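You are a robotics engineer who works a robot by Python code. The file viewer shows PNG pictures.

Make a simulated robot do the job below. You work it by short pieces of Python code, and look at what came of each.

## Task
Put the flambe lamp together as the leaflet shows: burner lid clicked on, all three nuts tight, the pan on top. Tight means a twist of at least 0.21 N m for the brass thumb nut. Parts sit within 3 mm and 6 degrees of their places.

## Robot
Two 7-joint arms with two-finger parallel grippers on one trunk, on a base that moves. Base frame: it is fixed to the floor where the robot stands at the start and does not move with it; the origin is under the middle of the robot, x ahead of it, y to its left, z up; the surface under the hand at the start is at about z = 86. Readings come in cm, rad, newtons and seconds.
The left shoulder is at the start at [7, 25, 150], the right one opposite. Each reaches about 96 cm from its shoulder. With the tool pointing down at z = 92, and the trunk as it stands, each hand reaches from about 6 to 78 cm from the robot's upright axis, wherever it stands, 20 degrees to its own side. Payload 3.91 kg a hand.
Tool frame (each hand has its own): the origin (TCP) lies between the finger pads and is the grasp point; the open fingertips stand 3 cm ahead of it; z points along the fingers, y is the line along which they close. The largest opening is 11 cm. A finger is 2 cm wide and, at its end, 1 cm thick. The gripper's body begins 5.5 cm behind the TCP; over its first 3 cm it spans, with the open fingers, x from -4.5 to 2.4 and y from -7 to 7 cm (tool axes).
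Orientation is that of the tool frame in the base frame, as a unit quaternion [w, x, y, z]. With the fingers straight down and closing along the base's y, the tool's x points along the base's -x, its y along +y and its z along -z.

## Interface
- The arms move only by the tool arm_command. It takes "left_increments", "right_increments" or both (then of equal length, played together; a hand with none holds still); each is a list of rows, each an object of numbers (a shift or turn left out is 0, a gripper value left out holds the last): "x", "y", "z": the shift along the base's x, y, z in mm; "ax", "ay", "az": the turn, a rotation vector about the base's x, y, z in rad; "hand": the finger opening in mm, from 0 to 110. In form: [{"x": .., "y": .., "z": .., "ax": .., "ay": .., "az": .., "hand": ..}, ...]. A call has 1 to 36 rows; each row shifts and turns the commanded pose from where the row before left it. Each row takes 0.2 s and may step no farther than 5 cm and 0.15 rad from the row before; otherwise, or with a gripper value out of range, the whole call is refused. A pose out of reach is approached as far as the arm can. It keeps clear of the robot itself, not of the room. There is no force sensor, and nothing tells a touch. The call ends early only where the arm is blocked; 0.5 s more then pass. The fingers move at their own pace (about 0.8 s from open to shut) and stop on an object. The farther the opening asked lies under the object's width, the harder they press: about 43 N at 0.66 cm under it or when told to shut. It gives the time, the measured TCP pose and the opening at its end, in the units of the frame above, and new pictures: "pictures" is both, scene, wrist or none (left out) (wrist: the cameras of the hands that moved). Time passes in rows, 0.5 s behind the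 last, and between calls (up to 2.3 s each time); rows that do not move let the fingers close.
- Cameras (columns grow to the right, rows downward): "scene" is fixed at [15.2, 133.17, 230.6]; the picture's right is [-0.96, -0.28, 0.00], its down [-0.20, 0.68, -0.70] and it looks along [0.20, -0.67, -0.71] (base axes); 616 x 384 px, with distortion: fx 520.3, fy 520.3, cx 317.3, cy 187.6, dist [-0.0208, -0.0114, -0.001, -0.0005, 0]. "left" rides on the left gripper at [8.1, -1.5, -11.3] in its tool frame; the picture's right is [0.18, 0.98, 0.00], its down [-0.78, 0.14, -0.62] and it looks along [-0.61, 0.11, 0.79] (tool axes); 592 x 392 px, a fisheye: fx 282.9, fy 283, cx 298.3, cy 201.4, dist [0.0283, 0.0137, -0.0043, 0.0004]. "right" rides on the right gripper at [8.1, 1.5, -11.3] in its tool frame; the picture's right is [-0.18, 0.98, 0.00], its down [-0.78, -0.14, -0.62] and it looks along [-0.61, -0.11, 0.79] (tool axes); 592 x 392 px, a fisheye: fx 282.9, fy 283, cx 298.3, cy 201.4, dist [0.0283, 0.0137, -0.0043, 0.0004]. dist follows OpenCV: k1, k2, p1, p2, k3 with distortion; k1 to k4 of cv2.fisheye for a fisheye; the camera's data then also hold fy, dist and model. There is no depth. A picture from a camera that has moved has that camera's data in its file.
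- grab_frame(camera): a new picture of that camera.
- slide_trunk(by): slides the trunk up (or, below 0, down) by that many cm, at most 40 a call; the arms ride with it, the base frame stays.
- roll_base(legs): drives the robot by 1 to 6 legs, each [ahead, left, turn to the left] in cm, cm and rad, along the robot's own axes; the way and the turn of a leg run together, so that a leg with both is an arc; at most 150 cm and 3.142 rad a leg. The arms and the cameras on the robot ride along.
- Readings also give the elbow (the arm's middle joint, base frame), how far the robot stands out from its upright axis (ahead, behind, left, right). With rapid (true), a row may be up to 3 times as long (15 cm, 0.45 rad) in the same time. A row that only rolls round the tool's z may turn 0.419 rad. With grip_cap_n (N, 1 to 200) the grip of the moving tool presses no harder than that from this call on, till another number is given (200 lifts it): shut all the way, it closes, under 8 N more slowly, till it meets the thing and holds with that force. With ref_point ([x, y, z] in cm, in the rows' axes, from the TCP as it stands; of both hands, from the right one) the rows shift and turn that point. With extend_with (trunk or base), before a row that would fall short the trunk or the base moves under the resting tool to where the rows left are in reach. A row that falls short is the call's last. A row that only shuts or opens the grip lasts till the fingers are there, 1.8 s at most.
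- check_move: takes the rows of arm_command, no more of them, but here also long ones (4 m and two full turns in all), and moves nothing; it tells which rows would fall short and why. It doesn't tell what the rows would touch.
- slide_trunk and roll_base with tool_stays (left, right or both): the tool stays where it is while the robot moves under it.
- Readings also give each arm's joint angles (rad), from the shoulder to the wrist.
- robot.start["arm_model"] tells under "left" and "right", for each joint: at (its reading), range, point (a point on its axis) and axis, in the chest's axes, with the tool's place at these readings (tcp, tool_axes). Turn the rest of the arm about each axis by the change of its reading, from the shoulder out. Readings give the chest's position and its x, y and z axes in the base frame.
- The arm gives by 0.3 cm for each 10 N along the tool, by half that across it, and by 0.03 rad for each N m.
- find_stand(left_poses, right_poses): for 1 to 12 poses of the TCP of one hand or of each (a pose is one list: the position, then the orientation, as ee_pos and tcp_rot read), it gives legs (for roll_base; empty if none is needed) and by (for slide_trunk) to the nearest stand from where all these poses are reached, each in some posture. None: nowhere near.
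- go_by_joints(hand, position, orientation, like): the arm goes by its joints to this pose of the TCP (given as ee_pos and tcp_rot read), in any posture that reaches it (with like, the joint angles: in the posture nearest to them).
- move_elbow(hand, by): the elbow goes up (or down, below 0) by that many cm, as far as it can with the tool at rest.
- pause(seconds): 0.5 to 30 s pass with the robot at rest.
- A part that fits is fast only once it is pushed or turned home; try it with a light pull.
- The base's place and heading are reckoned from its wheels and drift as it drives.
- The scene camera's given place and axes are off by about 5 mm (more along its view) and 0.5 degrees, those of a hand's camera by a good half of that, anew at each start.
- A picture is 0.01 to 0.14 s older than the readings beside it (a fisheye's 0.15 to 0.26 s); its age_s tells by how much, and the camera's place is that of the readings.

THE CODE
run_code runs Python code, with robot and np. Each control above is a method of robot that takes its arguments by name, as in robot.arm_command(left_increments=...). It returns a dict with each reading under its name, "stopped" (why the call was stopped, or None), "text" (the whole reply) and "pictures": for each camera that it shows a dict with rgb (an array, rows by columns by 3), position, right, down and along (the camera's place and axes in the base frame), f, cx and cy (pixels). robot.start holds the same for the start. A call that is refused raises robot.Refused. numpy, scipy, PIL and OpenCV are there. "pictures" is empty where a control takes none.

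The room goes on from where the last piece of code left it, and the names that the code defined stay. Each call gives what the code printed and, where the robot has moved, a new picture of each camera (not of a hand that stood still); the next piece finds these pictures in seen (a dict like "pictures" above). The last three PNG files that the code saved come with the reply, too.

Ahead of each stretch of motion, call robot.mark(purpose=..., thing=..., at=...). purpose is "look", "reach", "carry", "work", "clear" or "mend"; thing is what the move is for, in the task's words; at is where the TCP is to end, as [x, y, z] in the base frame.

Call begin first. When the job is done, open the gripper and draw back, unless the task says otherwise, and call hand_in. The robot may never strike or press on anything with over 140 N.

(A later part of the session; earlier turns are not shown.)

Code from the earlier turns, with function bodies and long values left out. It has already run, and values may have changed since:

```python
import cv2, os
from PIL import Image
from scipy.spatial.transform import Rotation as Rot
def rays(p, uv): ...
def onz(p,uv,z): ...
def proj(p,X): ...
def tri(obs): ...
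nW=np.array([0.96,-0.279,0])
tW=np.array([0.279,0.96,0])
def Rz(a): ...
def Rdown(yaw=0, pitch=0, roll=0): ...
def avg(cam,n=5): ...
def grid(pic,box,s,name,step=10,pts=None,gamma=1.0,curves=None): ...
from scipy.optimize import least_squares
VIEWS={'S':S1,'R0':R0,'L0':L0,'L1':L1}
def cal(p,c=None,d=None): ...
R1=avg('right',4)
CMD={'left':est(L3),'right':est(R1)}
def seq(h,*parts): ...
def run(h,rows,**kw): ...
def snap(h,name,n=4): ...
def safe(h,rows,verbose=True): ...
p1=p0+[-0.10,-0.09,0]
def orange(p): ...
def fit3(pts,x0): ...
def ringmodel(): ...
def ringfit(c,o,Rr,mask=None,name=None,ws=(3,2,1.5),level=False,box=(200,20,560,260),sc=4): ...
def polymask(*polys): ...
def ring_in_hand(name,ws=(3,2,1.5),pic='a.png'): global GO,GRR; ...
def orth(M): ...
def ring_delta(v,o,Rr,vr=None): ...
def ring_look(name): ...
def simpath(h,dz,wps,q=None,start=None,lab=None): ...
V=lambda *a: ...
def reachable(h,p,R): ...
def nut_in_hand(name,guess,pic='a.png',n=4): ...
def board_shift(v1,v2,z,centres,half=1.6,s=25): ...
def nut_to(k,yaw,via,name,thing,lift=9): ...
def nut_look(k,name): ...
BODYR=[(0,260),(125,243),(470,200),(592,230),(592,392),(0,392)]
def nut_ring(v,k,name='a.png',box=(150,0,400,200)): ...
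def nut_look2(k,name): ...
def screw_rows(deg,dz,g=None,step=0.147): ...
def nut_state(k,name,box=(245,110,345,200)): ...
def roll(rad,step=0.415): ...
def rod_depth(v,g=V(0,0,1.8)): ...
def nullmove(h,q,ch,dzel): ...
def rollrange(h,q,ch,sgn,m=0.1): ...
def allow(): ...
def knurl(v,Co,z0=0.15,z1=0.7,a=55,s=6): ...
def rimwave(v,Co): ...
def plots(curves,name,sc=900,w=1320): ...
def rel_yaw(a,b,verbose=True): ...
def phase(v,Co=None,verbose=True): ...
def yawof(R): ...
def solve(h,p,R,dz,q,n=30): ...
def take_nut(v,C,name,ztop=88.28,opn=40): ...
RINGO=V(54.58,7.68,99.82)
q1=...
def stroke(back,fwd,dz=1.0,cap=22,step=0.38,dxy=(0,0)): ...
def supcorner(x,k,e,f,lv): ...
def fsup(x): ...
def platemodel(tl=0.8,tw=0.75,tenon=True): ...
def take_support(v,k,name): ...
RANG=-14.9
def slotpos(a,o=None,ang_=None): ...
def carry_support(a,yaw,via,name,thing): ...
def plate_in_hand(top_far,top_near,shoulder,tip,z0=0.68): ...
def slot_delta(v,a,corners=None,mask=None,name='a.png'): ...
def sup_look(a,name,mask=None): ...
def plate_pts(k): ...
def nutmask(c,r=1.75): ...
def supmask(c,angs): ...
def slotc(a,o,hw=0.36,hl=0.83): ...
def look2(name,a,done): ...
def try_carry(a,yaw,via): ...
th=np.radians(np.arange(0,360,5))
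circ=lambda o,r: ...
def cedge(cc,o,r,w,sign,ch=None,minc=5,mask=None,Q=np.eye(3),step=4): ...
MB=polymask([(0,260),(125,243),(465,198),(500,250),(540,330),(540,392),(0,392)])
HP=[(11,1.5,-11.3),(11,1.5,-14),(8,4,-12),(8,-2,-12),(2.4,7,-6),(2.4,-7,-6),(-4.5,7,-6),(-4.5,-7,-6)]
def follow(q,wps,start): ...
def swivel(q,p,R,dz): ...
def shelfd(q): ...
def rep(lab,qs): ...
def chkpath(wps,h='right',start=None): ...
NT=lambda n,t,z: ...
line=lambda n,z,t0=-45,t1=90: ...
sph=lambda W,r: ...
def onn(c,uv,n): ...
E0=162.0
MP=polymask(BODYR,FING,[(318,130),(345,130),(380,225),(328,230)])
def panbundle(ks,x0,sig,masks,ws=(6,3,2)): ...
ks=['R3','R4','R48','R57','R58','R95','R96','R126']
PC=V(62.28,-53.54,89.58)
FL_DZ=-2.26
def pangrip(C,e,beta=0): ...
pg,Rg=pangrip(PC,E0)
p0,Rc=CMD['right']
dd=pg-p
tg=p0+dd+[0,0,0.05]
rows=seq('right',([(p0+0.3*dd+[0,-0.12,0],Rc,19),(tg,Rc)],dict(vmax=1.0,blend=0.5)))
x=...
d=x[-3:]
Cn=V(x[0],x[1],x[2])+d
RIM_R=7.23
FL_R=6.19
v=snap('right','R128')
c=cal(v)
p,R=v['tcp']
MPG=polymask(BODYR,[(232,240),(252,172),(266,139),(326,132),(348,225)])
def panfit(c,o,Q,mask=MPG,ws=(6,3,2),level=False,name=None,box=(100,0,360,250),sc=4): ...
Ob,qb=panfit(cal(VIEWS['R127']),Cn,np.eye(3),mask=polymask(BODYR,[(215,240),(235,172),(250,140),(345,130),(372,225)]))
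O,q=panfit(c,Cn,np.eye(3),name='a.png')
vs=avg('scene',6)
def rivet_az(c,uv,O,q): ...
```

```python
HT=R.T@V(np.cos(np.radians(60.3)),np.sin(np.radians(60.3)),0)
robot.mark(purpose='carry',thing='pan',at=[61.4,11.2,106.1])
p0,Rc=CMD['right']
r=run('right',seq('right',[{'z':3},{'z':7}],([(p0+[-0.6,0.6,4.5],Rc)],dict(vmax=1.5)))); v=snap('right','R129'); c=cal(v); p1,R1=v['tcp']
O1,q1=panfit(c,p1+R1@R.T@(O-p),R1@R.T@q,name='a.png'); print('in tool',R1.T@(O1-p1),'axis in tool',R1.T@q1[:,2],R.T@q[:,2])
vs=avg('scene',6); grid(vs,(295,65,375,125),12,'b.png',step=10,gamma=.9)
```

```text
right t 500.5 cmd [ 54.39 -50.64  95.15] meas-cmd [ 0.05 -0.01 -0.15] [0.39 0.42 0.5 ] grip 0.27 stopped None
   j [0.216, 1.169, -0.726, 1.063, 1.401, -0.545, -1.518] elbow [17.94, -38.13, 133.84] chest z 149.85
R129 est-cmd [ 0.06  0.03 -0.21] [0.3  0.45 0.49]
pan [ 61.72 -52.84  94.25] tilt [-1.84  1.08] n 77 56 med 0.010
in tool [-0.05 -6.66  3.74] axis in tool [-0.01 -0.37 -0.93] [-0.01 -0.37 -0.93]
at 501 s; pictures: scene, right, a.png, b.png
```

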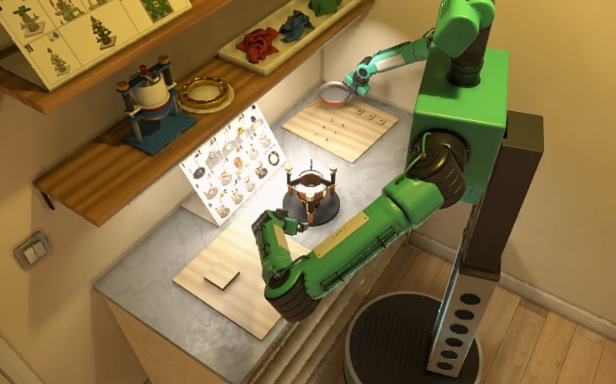

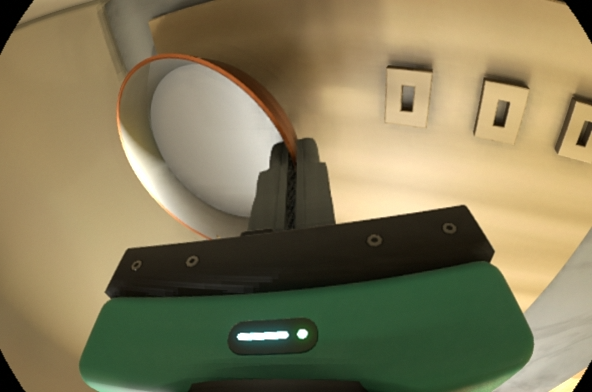

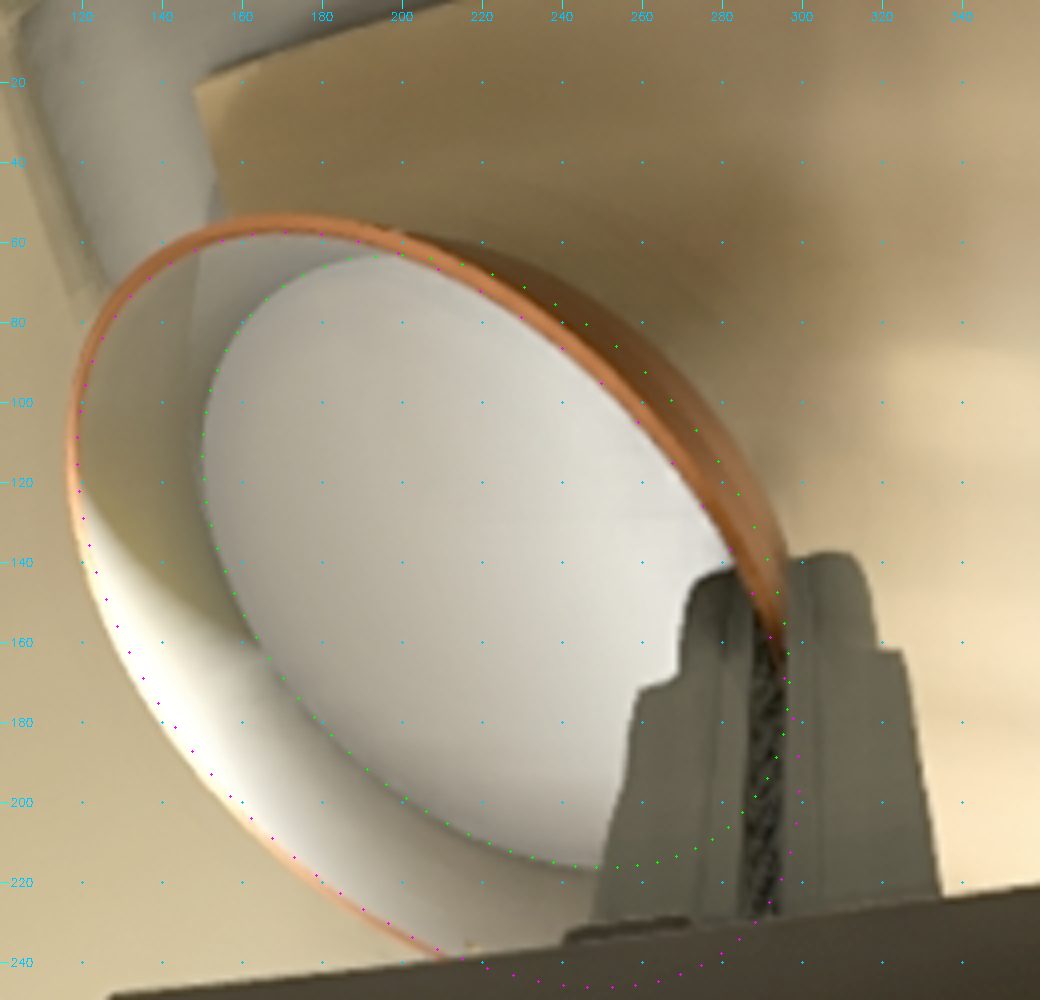

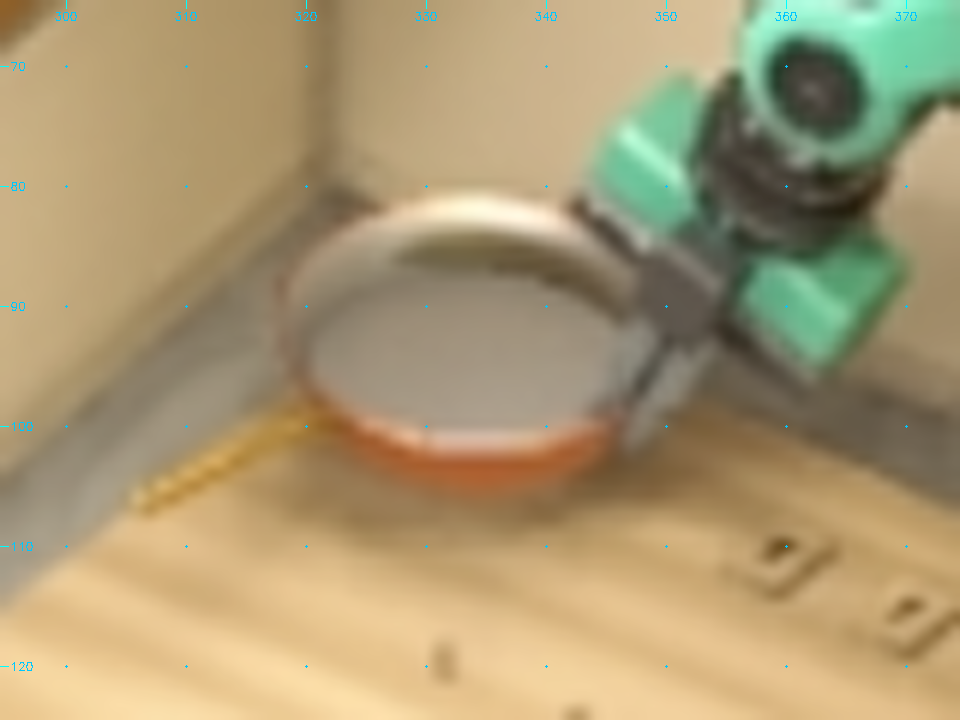

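```python
GO=R1.T@(O1-p1); GA=R1.T@q1[:,2]; hx=HT-GA*(HT@GA); hx/=np.linalg.norm(hx); QIN=np.c_[hx,np.cross(GA,hx),GA]
def panpose(C,h):
    Rt=Rz(h)@QIN.T; return np.array(C)-Rt@GO,Rt
HF=RANG-60; ZF=102.17+2.95
wps=[panpose((57.5,-40,101),35),panpose((54,-20,106.8),-15),panpose((54,-4,107.1),-55),panpose((RINGO[0],RINGO[1],ZF+1.4),HF)]
rows=seq('right',(wps,dict(vmax=3.0,wmax=0.115,blend=5)))
ok=safe('right',rows); print(ok,wps[-1][0],(wps[-1][0]-19*wps[-1][1][:,2])@nW)
# sweep of pan, handle and hand along the rows
pp,RR=CMD['right']; log=[]
for w_ in rows:
    pp=pp+V(w_['x'],w_['y'],w_['z'])/10; RR=Rot.from_rotvec([w_['ax'],w_['ay'],w_['az']]).as_matrix()@RR
    C=pp+RR@GO; Q=RR@QIN; tipH=C+Q@V(17.7,0,1.1); hp=np.array([pp+RR@np.array(h) for h in HP])
    log.append([*C,np.degrees(np.arccos(Q[2,2])),tipH@nW,tipH@tW,(hp@tW).min(),np.linalg.norm(C[:2]-RINGO[:2])])
print(np.array(log).round(1)[::2])
```

```text
rows 25 elbow t min -34.0 z 117..138 shelf 6.0 margin [ 1.26  0.44  1.81  0.6   1.57 -0.23  1.38] every row is in reach
True [ 61.29  11.2  107.5 ] 60.753993821517184
[[ 61.4 -51.9  95.1   2.4  78.2 -15.7 -42.8  59.9]
 [ 60.1 -47.6  97.2   1.6  78.2 -12.8 -36.9  55.5]
 [ 58.6 -43.2  99.4   0.7  77.9 -10.2 -30.9  51.1]
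 [ 57.5 -38.8 101.3   0.   77.9  -8.1 -24.2  46.5]
 [ 56.7 -34.2 102.8   0.   78.4  -6.8 -16.6  41.9]
 [ 55.8 -29.3 104.3   0.   78.   -5.7 -11.3  37. ]
 [ 54.8 -24.1 105.7   0.   76.7  -4.7  -5.8  31.8]
 [ 54.  -19.1 106.6   0.   74.9  -4.   -0.4  26.8]
 [ 53.8 -13.9 106.9   0.   72.7  -2.9   4.8  21.6]
 [ 53.9  -8.6 107.    0.   69.8  -1.5   8.8  16.3]
 [ 54.1  -2.5 107.    0.   66.1   1.2  13.5  10.2]
 [ 54.3   3.8 106.7   0.   61.9   4.8  18.6   3.9]
 [ 54.6   7.7 106.5   0.   59.4   7.5  21.7   0. ]]
at 501 s; pictures: scene
```

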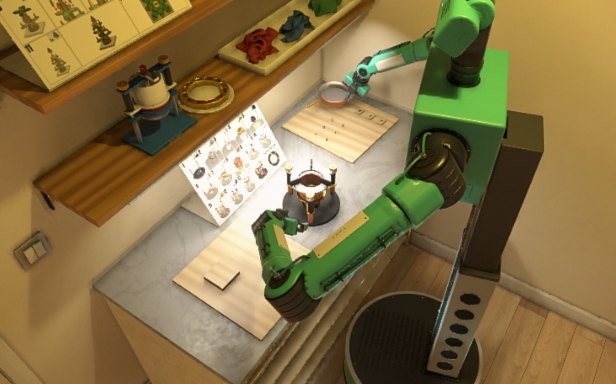

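```python
r=run('right',rows); v=snap('right','R130'); c=cal(v); p1,R1=v['tcp']
O1,q1=panfit(c,p1+R1@GO,R1@QIN,name='a.png',box=(60,0,420,260),sc=3); print('in tool',R1.T@(O1-p1),'axis in tool',R1.T@q1[:,2],GA)
vl=avg('left'); VIEWS['R130L']=vl; grid(vl,(200,140,380,245),6,'b.png',step=10,gamma=.8)
vs=avg('scene',6); grid(vs,(260,100,370,230),7,'c.png',step=10,gamma=.9)
```

```text
right t 506.1 cmd [ 61.29  11.2  107.5 ] meas-cmd [-0.03  0.29  0.07] [-0.04 -0.71  0.31] grip 0.27 stopped None
   j [0.916, 0.358, -1.211, 1.401, 1.108, -1.89, 2.054] elbow [43.51, -14.16, 127.25] chest z 149.95
R130 est-cmd [-0.04  0.2   0.07] [-0.02 -0.72  0.3 ]
pan [ 54.59   7.84 106.51] tilt [-0.6 -0.2] n 77 56 med 0.019
in tool [-0.07 -6.64  3.73] axis in tool [-0.02 -0.37 -0.93] [-0.01 -0.37 -0.93]
at 506 s; pictures: scene, right, a.png, b.png, c.png
```

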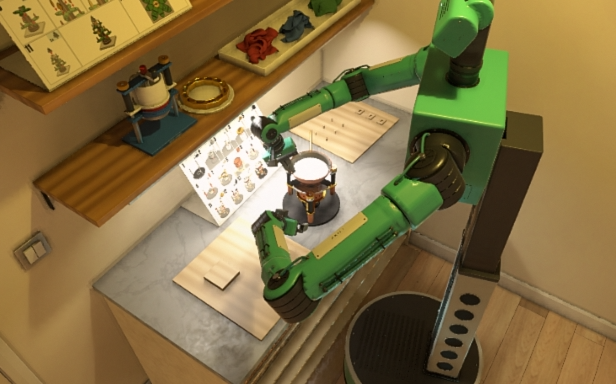

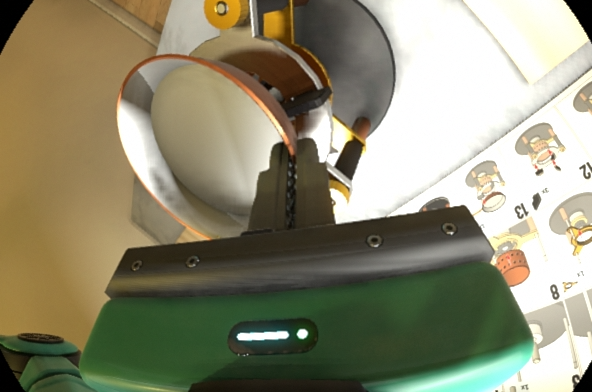

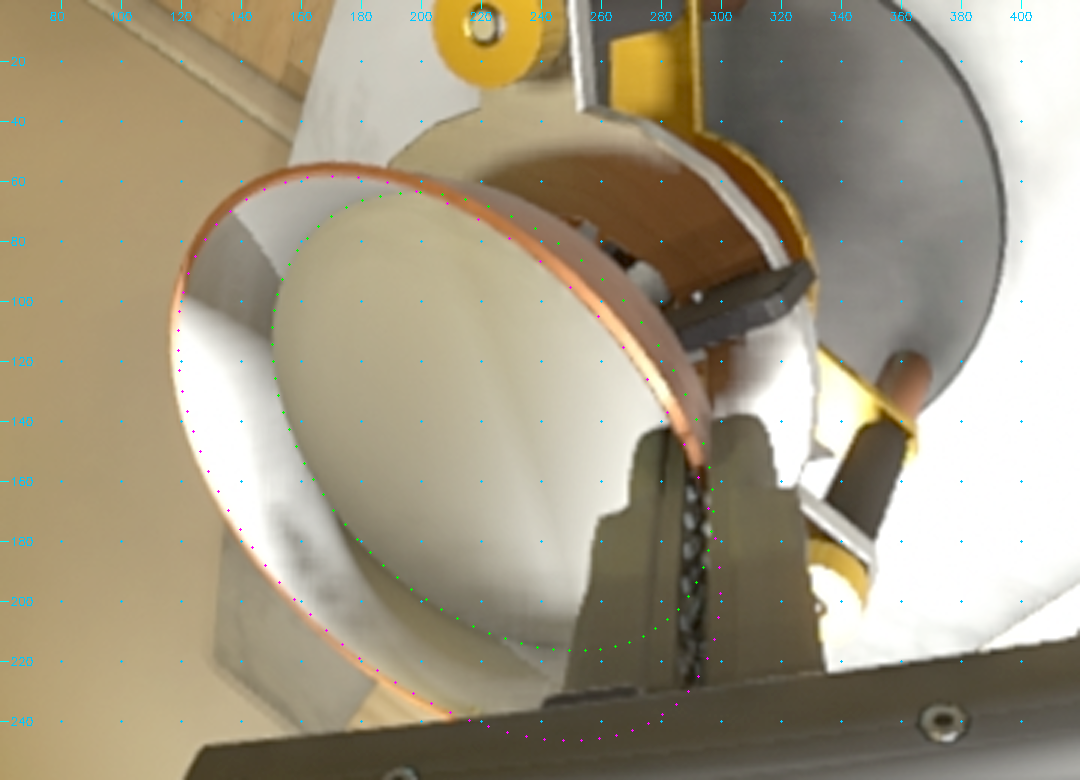

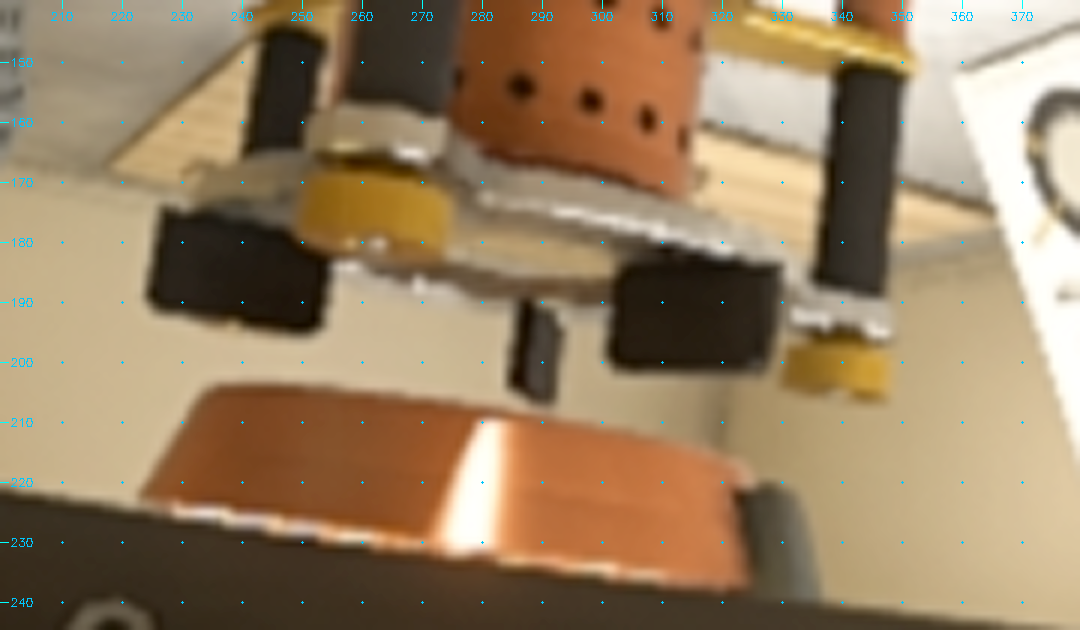

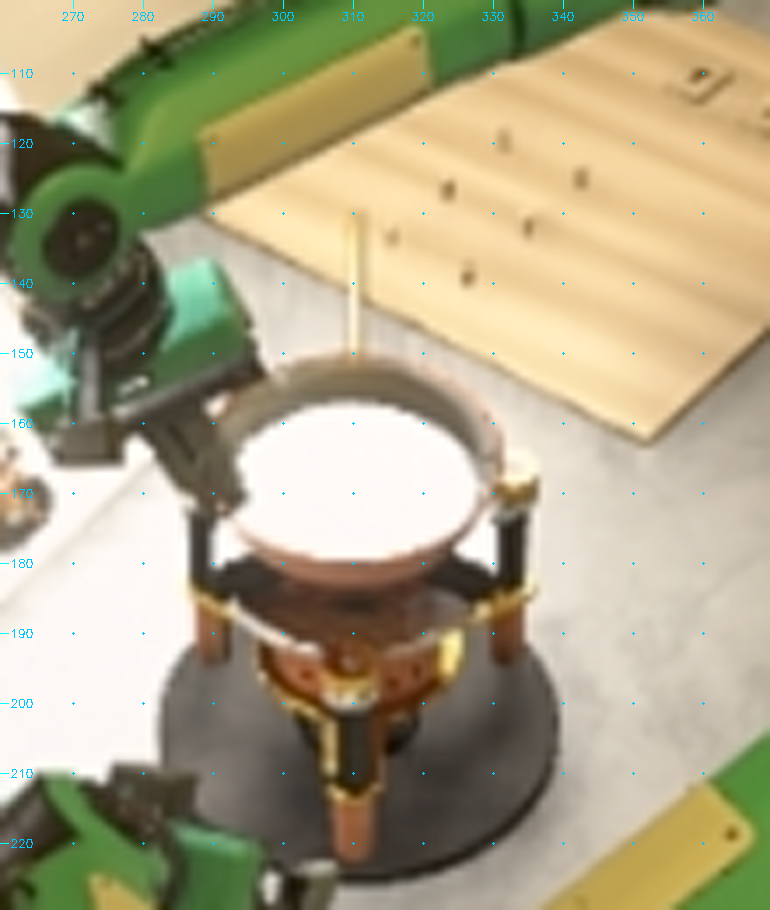

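```python
def hull(c,X): return cv2.convexHull(proj(c,X).astype(np.float32)).reshape(-1,2)
def panmask(c,O,q):
    cz=lambda O,r:O+r*(q@np.c_[np.cos(th),np.sin(th),0*th].T).T
    return hull(c,np.vstack([cz(O,7.8),cz(O-3.1*q[:,2],6.4)]))
def lampfit(v,O,q,name=None):
    c=cal(v); M=polymask(BODYR,[(232,240),(252,172),(266,135),(326,130),(345,225)],panmask(c,O,q),*nutmask(c,1.6),*supmask(c,[RANG+60,RANG+180,RANG+300]))
    return ringfit(c,RINGO,Rz(RANG),mask=M,name=name,ws=(4,2,1.5),level=True,box=(170,0,400,230),sc=5)
o,Rr=lampfit(v,O1,q1,'a.png')
NA=RINGO+9.2*V(np.cos(np.radians(RANG+120)),np.sin(np.radians(RANG+120)),0)
for k,arc in (('R130',((0,360),)),('R116',((0,360),)),('R119',((0,360),))):
    cc=cal(VIEWS[k]); 
    E=cedge(cc,V(NA[0],NA[1],101.4),1.41,5,0,minc=10,step=8); 
    X=onz(cc,E,101.4)[:,:2]; s=least_squares(lambda y:np.linalg.norm(X-y[:2],axis=1)-y[2],[*NA[:2],1.41],loss='cauchy',f_scale=0.02); print(k,'nut A',s.x,len(E),np.median(np.abs(s.fun)).round(3),NA)
cl=cal(vl); cz=lambda O,r,q=q1:O+r*(q@np.c_[np.cos(th),np.sin(th),0*th].T).T
nuts=[circ(RINGO+9.2*V(np.cos(np.radians(RANG+120*k)),np.sin(np.radians(RANG+120*k)),0)+[0,0,1.58],1.41)[::3] for k in range(3)]
def suptop(a):
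    e=V(np.cos(np.radians(a)),np.sin(np.radians(a)),0); return np.array([RINGO+r*e+[0,0,2.35] for r in np.linspace(3.8,7.94,8)])
grid(vl,(210,160,360,245),8,'b.png',step=10,gamma=.8,curves=[proj(cl,cz(O1-2.95*q1[:,2],6.15)),proj(cl,np.vstack(nuts)),proj(cl,cz(O1,7.5)),proj(cl,np.vstack([suptop(RANG+a) for a in(60,180,300)]))])
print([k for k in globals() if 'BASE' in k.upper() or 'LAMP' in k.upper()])
```

```text
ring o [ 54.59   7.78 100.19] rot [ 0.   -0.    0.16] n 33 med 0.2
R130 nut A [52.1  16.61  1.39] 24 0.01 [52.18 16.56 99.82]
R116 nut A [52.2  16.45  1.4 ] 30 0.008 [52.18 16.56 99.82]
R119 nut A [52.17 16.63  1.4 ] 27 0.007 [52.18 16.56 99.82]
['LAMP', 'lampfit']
at 506 s; pictures: a.png, b.png
```

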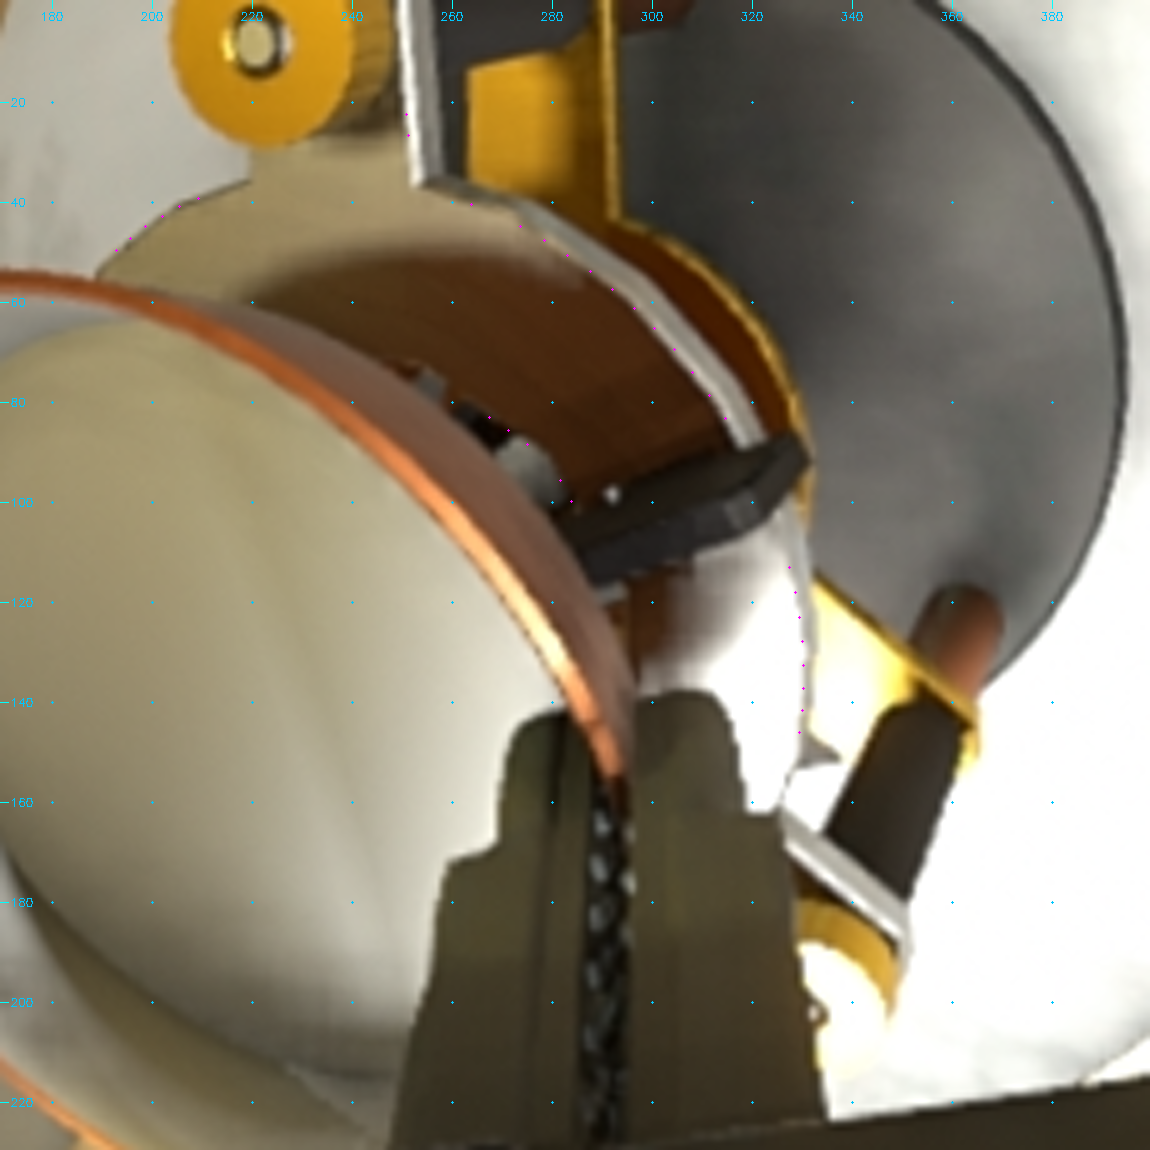

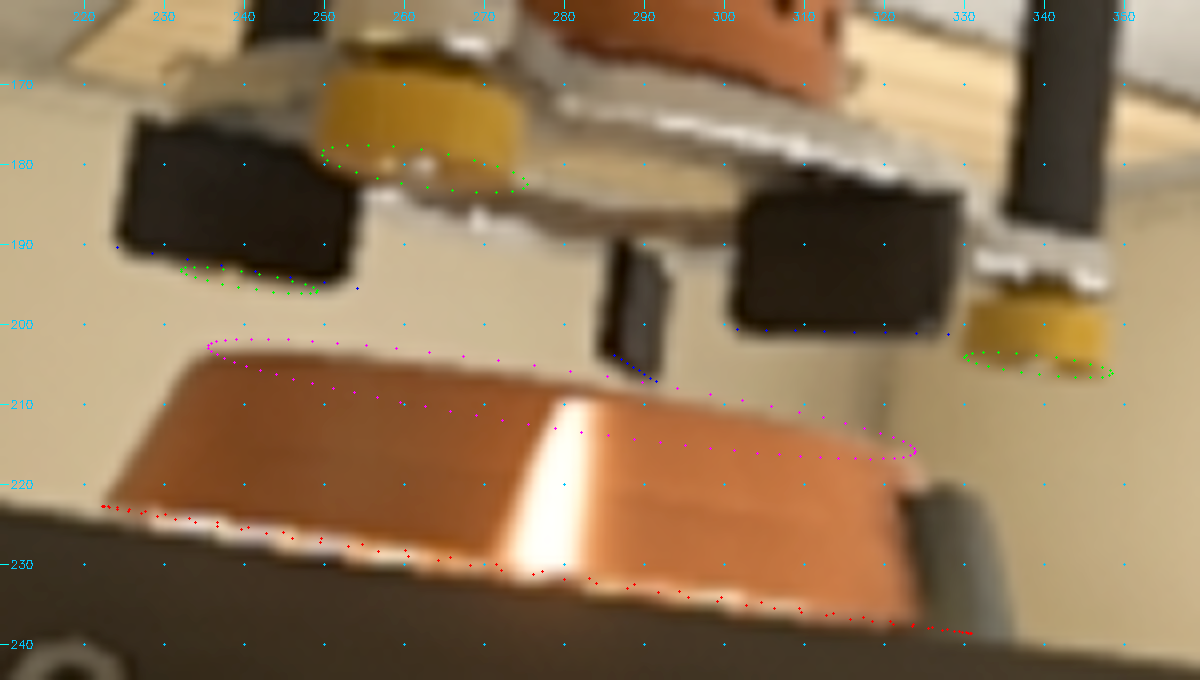

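```python
def pan_move(dx,dy,dz,rv,n=3):
    p0,Rc=CMD['right']; B=GO-2.8*GA; Rn=Rot.from_rotvec(np.radians(rv)).as_matrix()@Rc; pn=p0+Rc@B+[dx,dy,dz]-Rn@B
    d=(pn-p0)*10; w=np.array([.3,.45,.25]) if n==3 else np.ones(n)/n; a=np.radians(rv)
    return [dict(x=d[0]*k,y=d[1]*k,z=d[2]*k,ax=a[0]*k,ay=a[1]*k,az=a[2]*k) for k in w]
def pan_look(name):
    v=snap('right',name,6); c=cal(v); p1,R1=v['tcp']; O1,q1=panfit(c,p1+R1@GO,R1@QIN); print('in tool',R1.T@(O1-p1))
    o,Rr=lampfit(v,O1,q1); cp=np.array(c['position']); m=RINGO+5*V(np.cos(1.2),np.sin(1.2),0); dr=(m-cp)/(m-cp)[2]; o2=o+dr*(RINGO[2]-o[2])
    E=cedge(c,V(NA[0],NA[1],101.4),1.41,5,0,minc=10,step=8); X=onz(c,E,101.4)[:,:2]
    s=least_squares(lambda y:np.linalg.norm(X-y[:2],axis=1)-1.4,[*NA[:2]],loss='cauchy',f_scale=0.02); L=s.x+[2.38,-8.95]
    B=O1-2.8*q1[:,2]; print('lamp by ring',o2[:2],'by nut',L,'pan bottom',B,'delta',o2[:2]-B[:2],L-B[:2])
    vl=avg('left',6); VIEWS[name+'L']=vl; cl=cal(vl); cz=lambda O,r:O+r*(q1@np.c_[np.cos(th),np.sin(th),0*th].T).T
    grid(vl,(210,160,360,245),8,'b.png',step=10,gamma=.8,curves=[proj(cl,cz(O1-2.75*q1[:,2],6.2))[::2],proj(cl,np.vstack(nuts))[::2],proj(cl,cz(O1,7.5))[::2]])
    vs=avg('scene',8); VIEWS[name+'S']=vs; grid(vs,(275,120,350,215),10,'c.png',step=10,gamma=1.2)
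    return v,O1,q1
r=run('right',pan_move(-0.09,-0.12,-1.15,[-0.2,0.6,-0.2])); v,O1,q1=pan_look('R131')
```

```text
right t 507.8 cmd [ 61.25  11.07 106.26] meas-cmd [ 0.04  0.01 -0.01] [-0.09 -0.05 -0.1 ] grip 0.27 stopped None
   j [0.962, 0.367, -1.304, 1.365, 1.183, -1.833, 2.065] elbow [44.14, -14.59, 128.48] chest z 149.86
R131 est-cmd [ 0.04  0.01 -0.05] [-0.08 -0.05 -0.03]
pan [ 54.56   7.56 105.31] tilt [0.65 0.16] n 77 56 med 0.017
in tool [-0.07 -6.66  3.76]
ring o [ 54.66   7.66 100.24] rot [ 0.   -0.   -0.24] n 25 med 0.22
lamp by ring [54.5   7.44] by nut [54.57  7.52] pan bottom [ 54.53   7.55 102.51] delta [-0.03 -0.11] [ 0.05 -0.02]
at 508 s; pictures: scene, right, b.png, c.png
```

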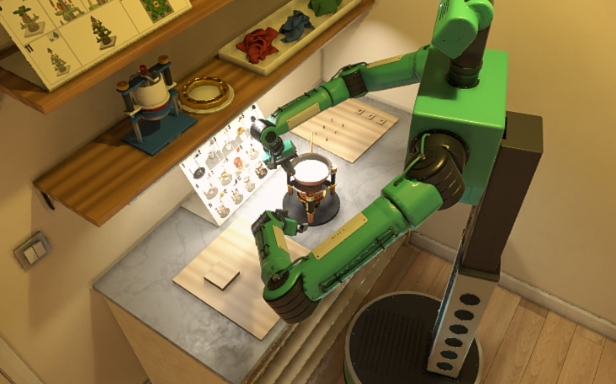

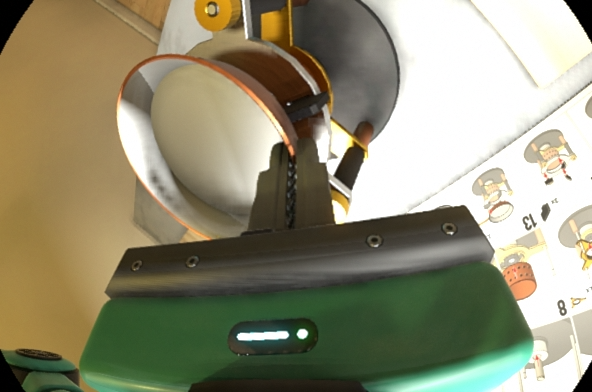

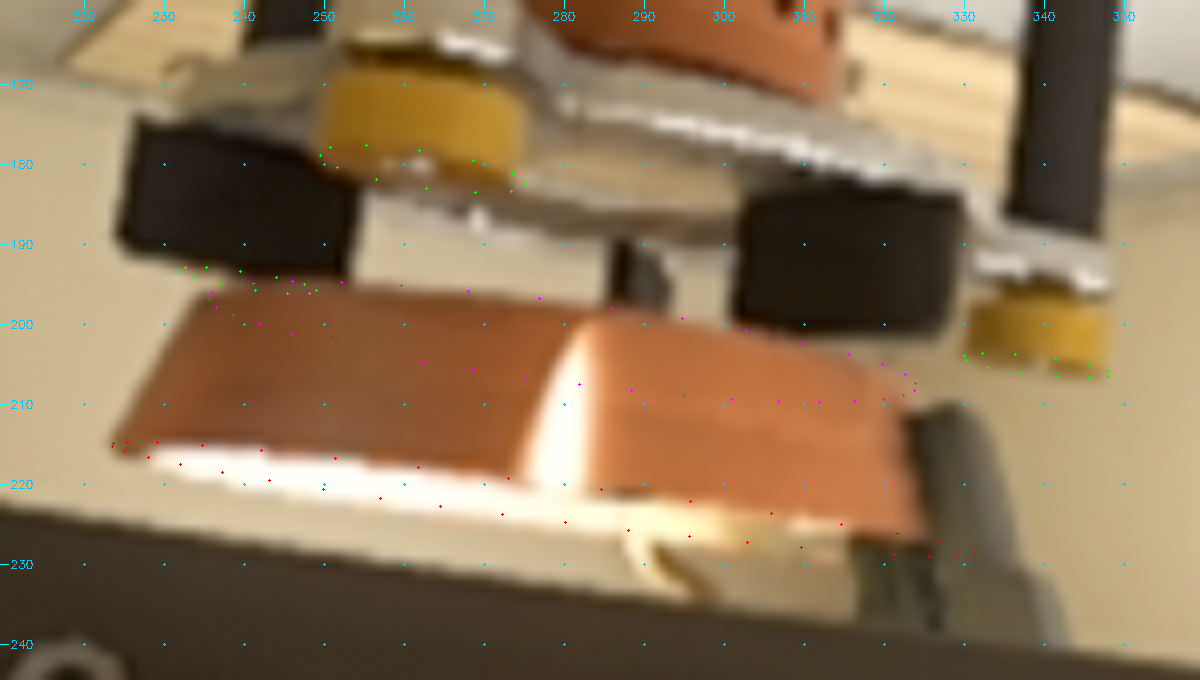

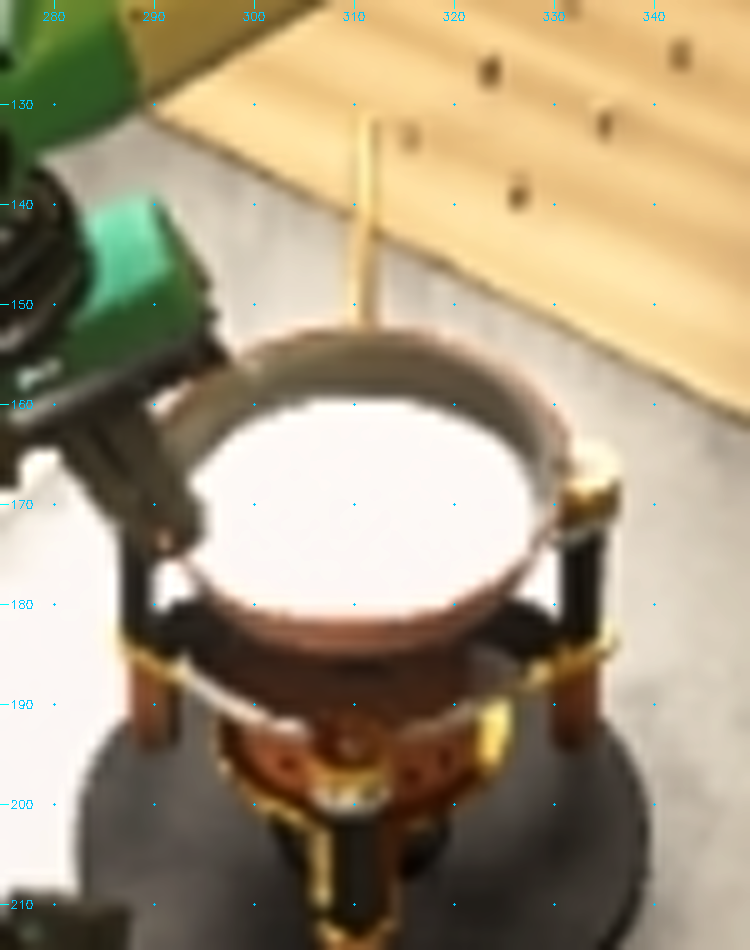

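```python
def handle(O,h,q=np.eye(3)):
    e=V(np.cos(np.radians(h)),np.sin(np.radians(h)),0); e=e-q[:,2]*(e@q[:,2])
    return np.array([O+r*e+z*q[:,2] for r,z in ((7.5,-.5),(9.4,-.15),(13,.4),(17.55,1.15))])
vs=VIEWS['R131S']; cs=cal(vs); vl=VIEWS['R131L']; cl=cal(vl)
nutc=[RINGO+9.2*V(np.cos(np.radians(RANG+120*k)),np.sin(np.radians(RANG+120*k)),0)+[0,0,1.58] for k in range(3)]
print('nuts in scene',proj(cs,np.array(nutc)),'support',proj(cs,suptop(RANG+300)[[0,-1]]))
for h in (HF-3,HF,HF+3): print(round(h,1),'scene',proj(cs,handle(O1,h,q1))[[0,-1]].round(1).tolist(),'left',proj(cl,handle(O1,h,q1)).round(1).tolist())
grid(vl,(275,215,320,245),20,'a.png',step=5,gamma=1.2,pts=proj(cl,handle(O1,HF,q1)))
print(np.degrees(np.arctan2(*(v['tcp'][1]@QIN[:,0])[[1,0]])))
```

```text
nuts in scene [[288.43 165.75]
 [309.43 193.78]
 [332.57 166.1 ]] support [[310.39 165.91]
 [310.69 158.06]]
-77.9 scene [[311.8, 153.3], [313.8, 131.8]] left [[286.2, 222.5], [287.7, 225.3], [290.3, 229.3], [293.1, 234.0]]
-74.9 scene [[310.7, 153.3], [311.3, 131.7]] left [[288.6, 222.8], [290.5, 225.6], [294.0, 229.7], [297.7, 234.5]]
-71.9 scene [[309.6, 153.3], [308.8, 131.8]] left [[290.9, 223.0], [293.3, 225.9], [297.6, 230.1], [302.2, 235.0]]
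-75.126583216243
at 508 s; pictures: a.png
```

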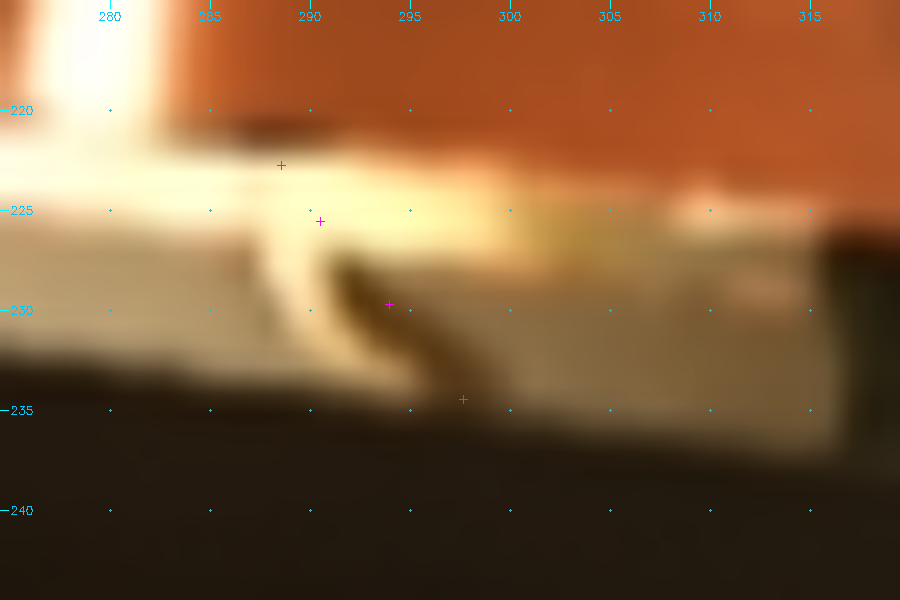

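```python
r=run('right',pan_move(0.0,-0.03,-0.42,[0.08,-0.3,0])); v,O1,q1=pan_look('R132')
```

```text
right t 508.7 cmd [ 61.23  11.03 105.88] meas-cmd [ 0.03 -0.15  0.17] [-0.29  0.48 -0.  ] grip 0.27 stopped None
   j [0.958, 0.363, -1.304, 1.358, 1.183, -1.831, 2.059] elbow [44.15, -14.3, 128.59] chest z 149.79
R132 est-cmd [ 0.01 -0.06  0.11] [-0.23  0.44 -0.02]
pan [ 54.54   7.46 105.13] tilt [0.94 0.14] n 77 57 med 0.017
in tool [-0.07 -6.64  3.72]
ring o [ 54.57   7.69 100.04] rot [ 0.   -0.    0.02] n 28 med 0.25
lamp by ring [54.48  7.57] by nut [54.56  7.63] pan bottom [ 54.49   7.46 102.33] delta [-0.01  0.12] [0.07 0.17]
at 509 s; pictures: scene, b.png, c.png
```

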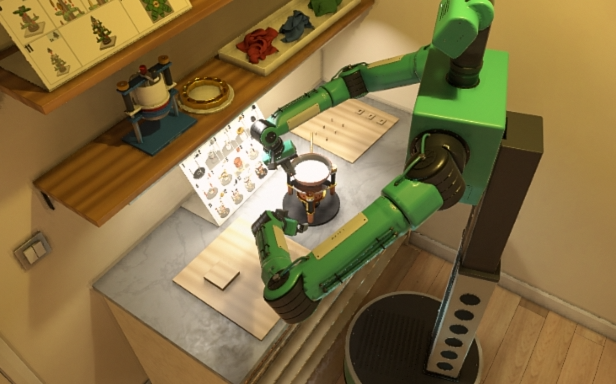

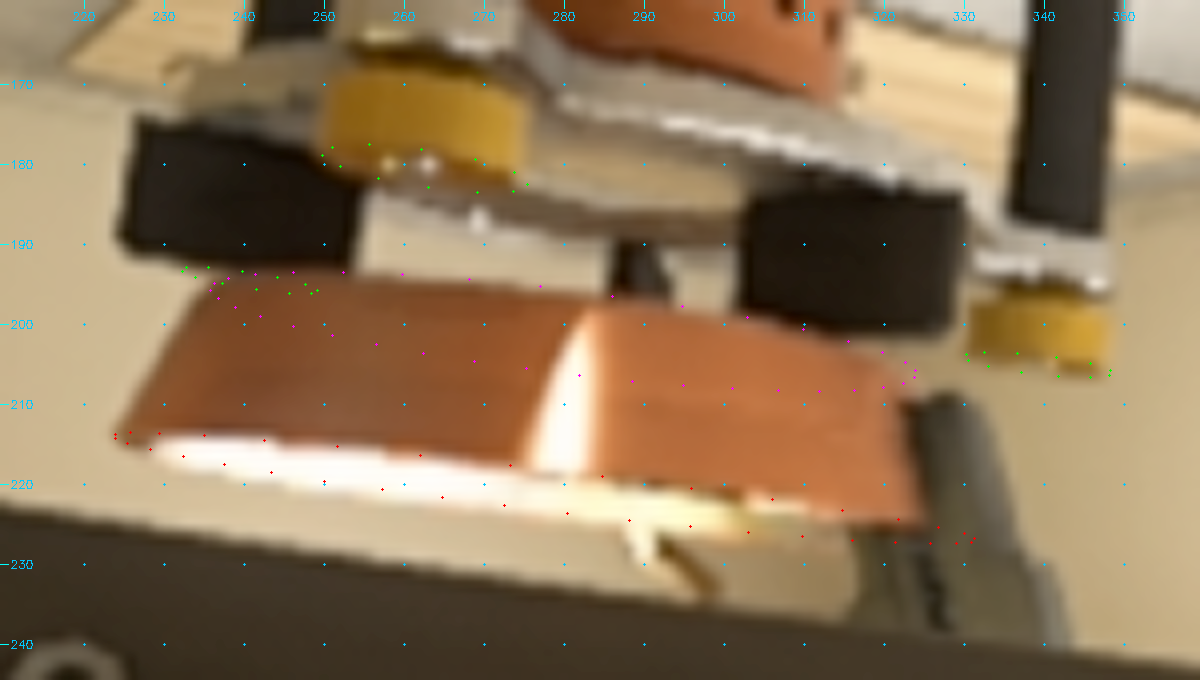

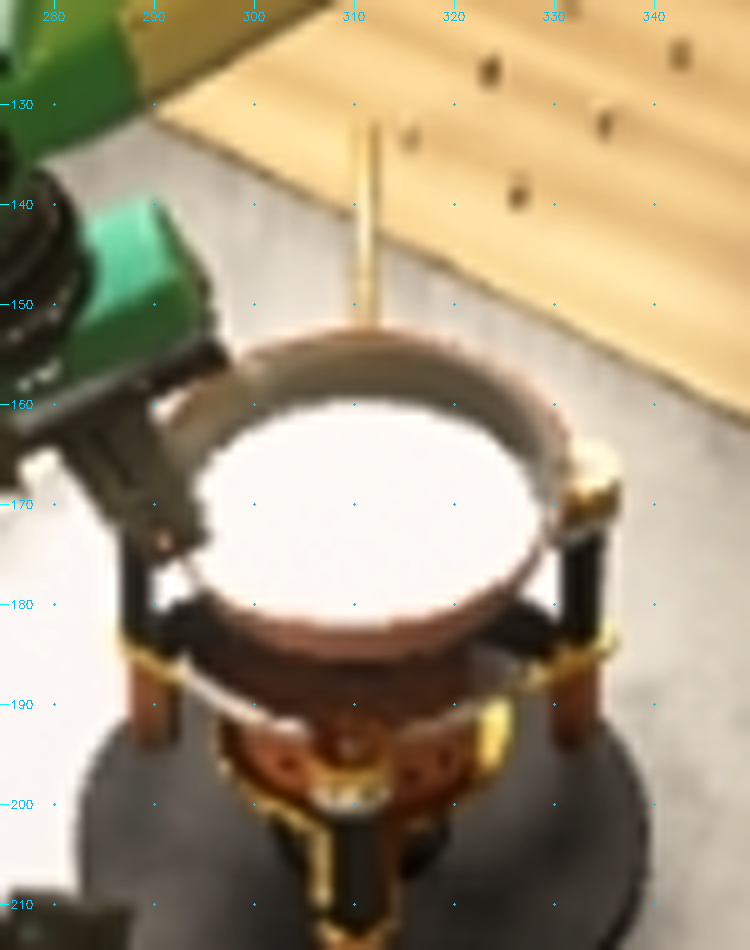

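```python
r=run('right',pan_move(0.02,0.07,0.14,[0.05,-0.2,0],n=2)); v,O1,q1=pan_look('R133')
```

```text
right t 509.5 cmd [ 61.24  11.1  106.05] meas-cmd [ 0.02 -0.2   0.03] [-0.08 -0.01  0.08] grip 0.27 stopped None
   j [0.956, 0.368, -1.304, 1.368, 1.178, -1.824, 2.061] elbow [44.24, -14.09, 128.12] chest z 149.78
R133 est-cmd [ 0.06 -0.11 -0.04] [-0.05  0.06  0.08]
pan [ 54.66   7.49 105.1 ] tilt [ 0.49 -0.19] n 74 56 med 0.016
in tool [-0.08 -6.61  3.68]
ring o [54.7   7.67 99.99] rot [ 0.   -0.    0.03] n 29 med 0.25
lamp by ring [54.63  7.58] by nut [54.72  7.64] pan bottom [ 54.63   7.5  102.3 ] delta [-0.    0.08] [0.08 0.14]
at 509 s; pictures: scene, b.png, c.png
```

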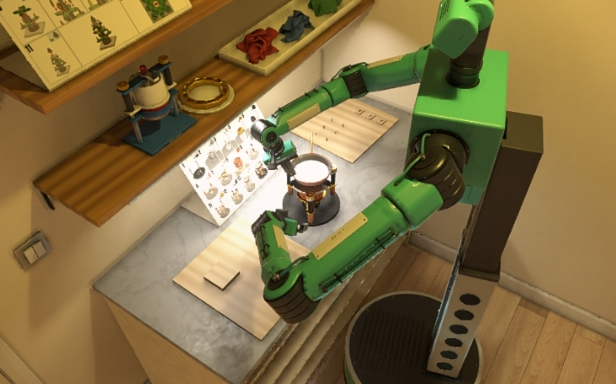

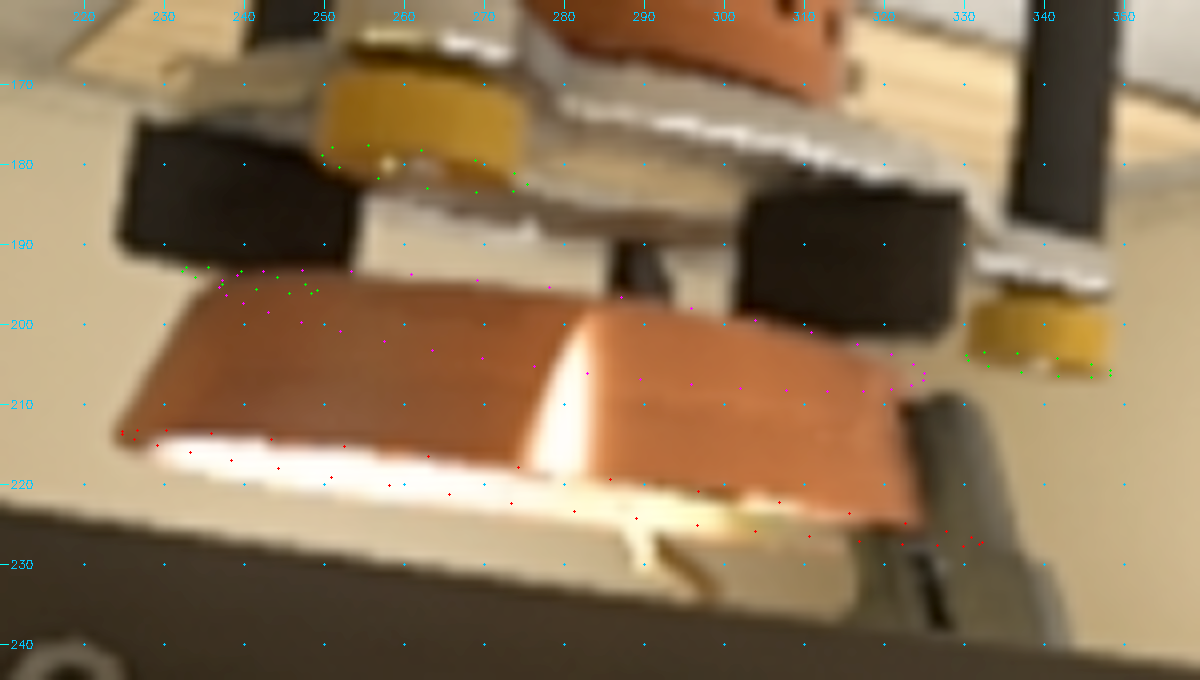

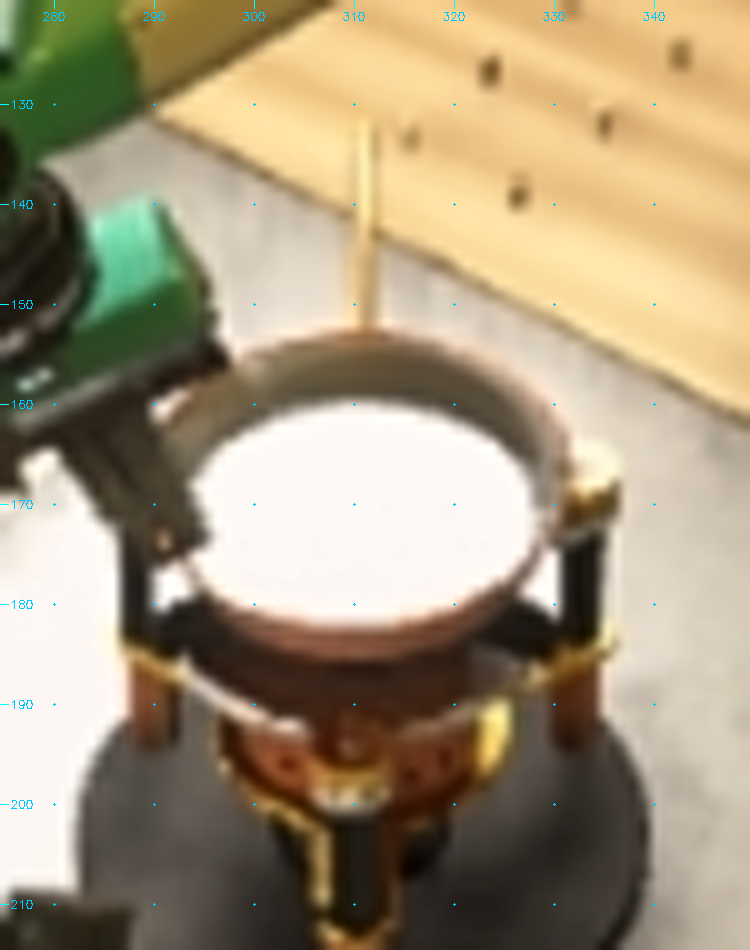

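```python
robot.mark(purpose='clear',thing='pan',at=[40,-4,112])
r=run('right',[{'hand':34},{'x':0}])
v=snap('right','R134',6); c=cal(v); p1,R1=v['tcp']
MO=polymask(BODYR,[(205,240),(222,172),(238,142),(266,140),(272,180),(268,240)],[(322,128),(350,128),(385,225),(328,230)])
O2,q2=panfit(c,O1,np.eye(3),mask=MO,name='a.png',box=(90,0,400,250),sc=4)
E=cedge(c,V(NA[0],NA[1],101.4),1.41,5,0,minc=10,step=8); X=onz(c,E,101.4)[:,:2]
s=least_squares(lambda y:np.linalg.norm(X-y[:2],axis=1)-1.4,[*NA[:2]],loss='cauchy',f_scale=0.02); L=s.x+[2.38,-8.95]; print('lamp by nut',L,'delta',L-(O2-2.8*q2[:,2])[:2])
vl=avg('left',6); VIEWS['R134L']=vl; grid(vl,(210,160,360,245),8,'b.png',step=10,gamma=.8)
p0,Rc=CMD['right']; yw=yawof(Rc); print(yw)
wps=[(p0+[0,0,1.6],Rc),(p0+[-1.0,1.0,3.9],Rc),(V(54,9,111),Rdown(yw+8,0,-12))]
rows=seq('right',(wps,dict(vmax=2.0,blend=1.0))); print(safe('right',rows))
pp,RR=CMD['right']
for w_ in rows:
    pp=pp+V(w_['x'],w_['y'],w_['z'])/10; RR=Rot.from_rotvec([w_['ax'],w_['ay'],w_['az']]).as_matrix()@RR; W=pp-19*RR[:,2]
    F=np.array([pp+RR@V(sx,sy*yy_,3) for sy in(1,-1) for yy_ in(1.7,2.7) for sx in(-1,1)])-O2; rr=np.hypot(F[:,0],F[:,1])
    print('wrist n %.1f z %.1f real shelf gap %.1f'%(W@nW,W[2],np.hypot(65.5-W@nW,132-W[2])),'outer tip r %.1f z %.1f..%.1f'%(rr[:4].min(),F[:4,2].min(),F[:4,2].max()),'inner r %.1f z %.1f'%(rr[4:].max(),F[4:,2].min()))
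```

```text
right t 510.4 cmd [ 61.24  11.1  106.05] meas-cmd [-0.02 -0.11 -0.17] [0.07 0.19 0.19] grip 3.35 stopped None
   j [0.956, 0.368, -1.304, 1.368, 1.176, -1.824, 2.061] elbow [44.24, -14.09, 128.12] chest z 149.78
R134 est-cmd [-0.02 -0.11 -0.21] [0.03 0.12 0.17]
pan [ 54.54   7.44 104.95] tilt [ 0.06 -0.04] n 91 57 med 0.017
lamp by nut [54.68  7.6 ] delta [0.14 0.16]
-63.26574823788408
rows 8 elbow t min -9.7 z 129..129 shelf 4.8 margin [1.99 0.77 1.27 0.68 1.65 0.12 0.86] every row is in reach
False
wrist n 60.8 z 124.5 real shelf gap 8.9 outer tip r 8.1 z -1.9..-1.5 inner r 5.1 z -0.2
wrist n 60.3 z 126.1 real shelf gap 7.9 outer tip r 7.9 z -0.3..0.1 inner r 5.1 z 1.4
wrist n 59.5 z 127.4 real shelf gap 7.6 outer tip r 7.4 z 1.0..1.4 inner r 4.9 z 2.7
wrist n 57.6 z 128.1 real shelf gap 8.8 outer tip r 6.1 z 1.5..1.9 inner r 3.8 z 3.0
wrist n 55.8 z 128.6 real shelf gap 10.3 outer tip r 4.6 z 1.8..2.1 inner r 2.7 z 3.1
wrist n 53.9 z 129.1 real shelf gap 12.0 outer tip r 3.2 z 2.2..2.4 inner r 2.7 z 3.3
wrist n 52.5 z 129.4 real shelf gap 13.3 outer tip r 2.1 z 2.4..2.7 inner r 3.4 z 3.4
wrist n 51.8 z 129.6 real shelf gap 13.9 outer tip r 1.6 z 2.6..2.8 inner r 3.8 z 3.5
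at 510 s; pictures: scene, right, a.png, b.png
```

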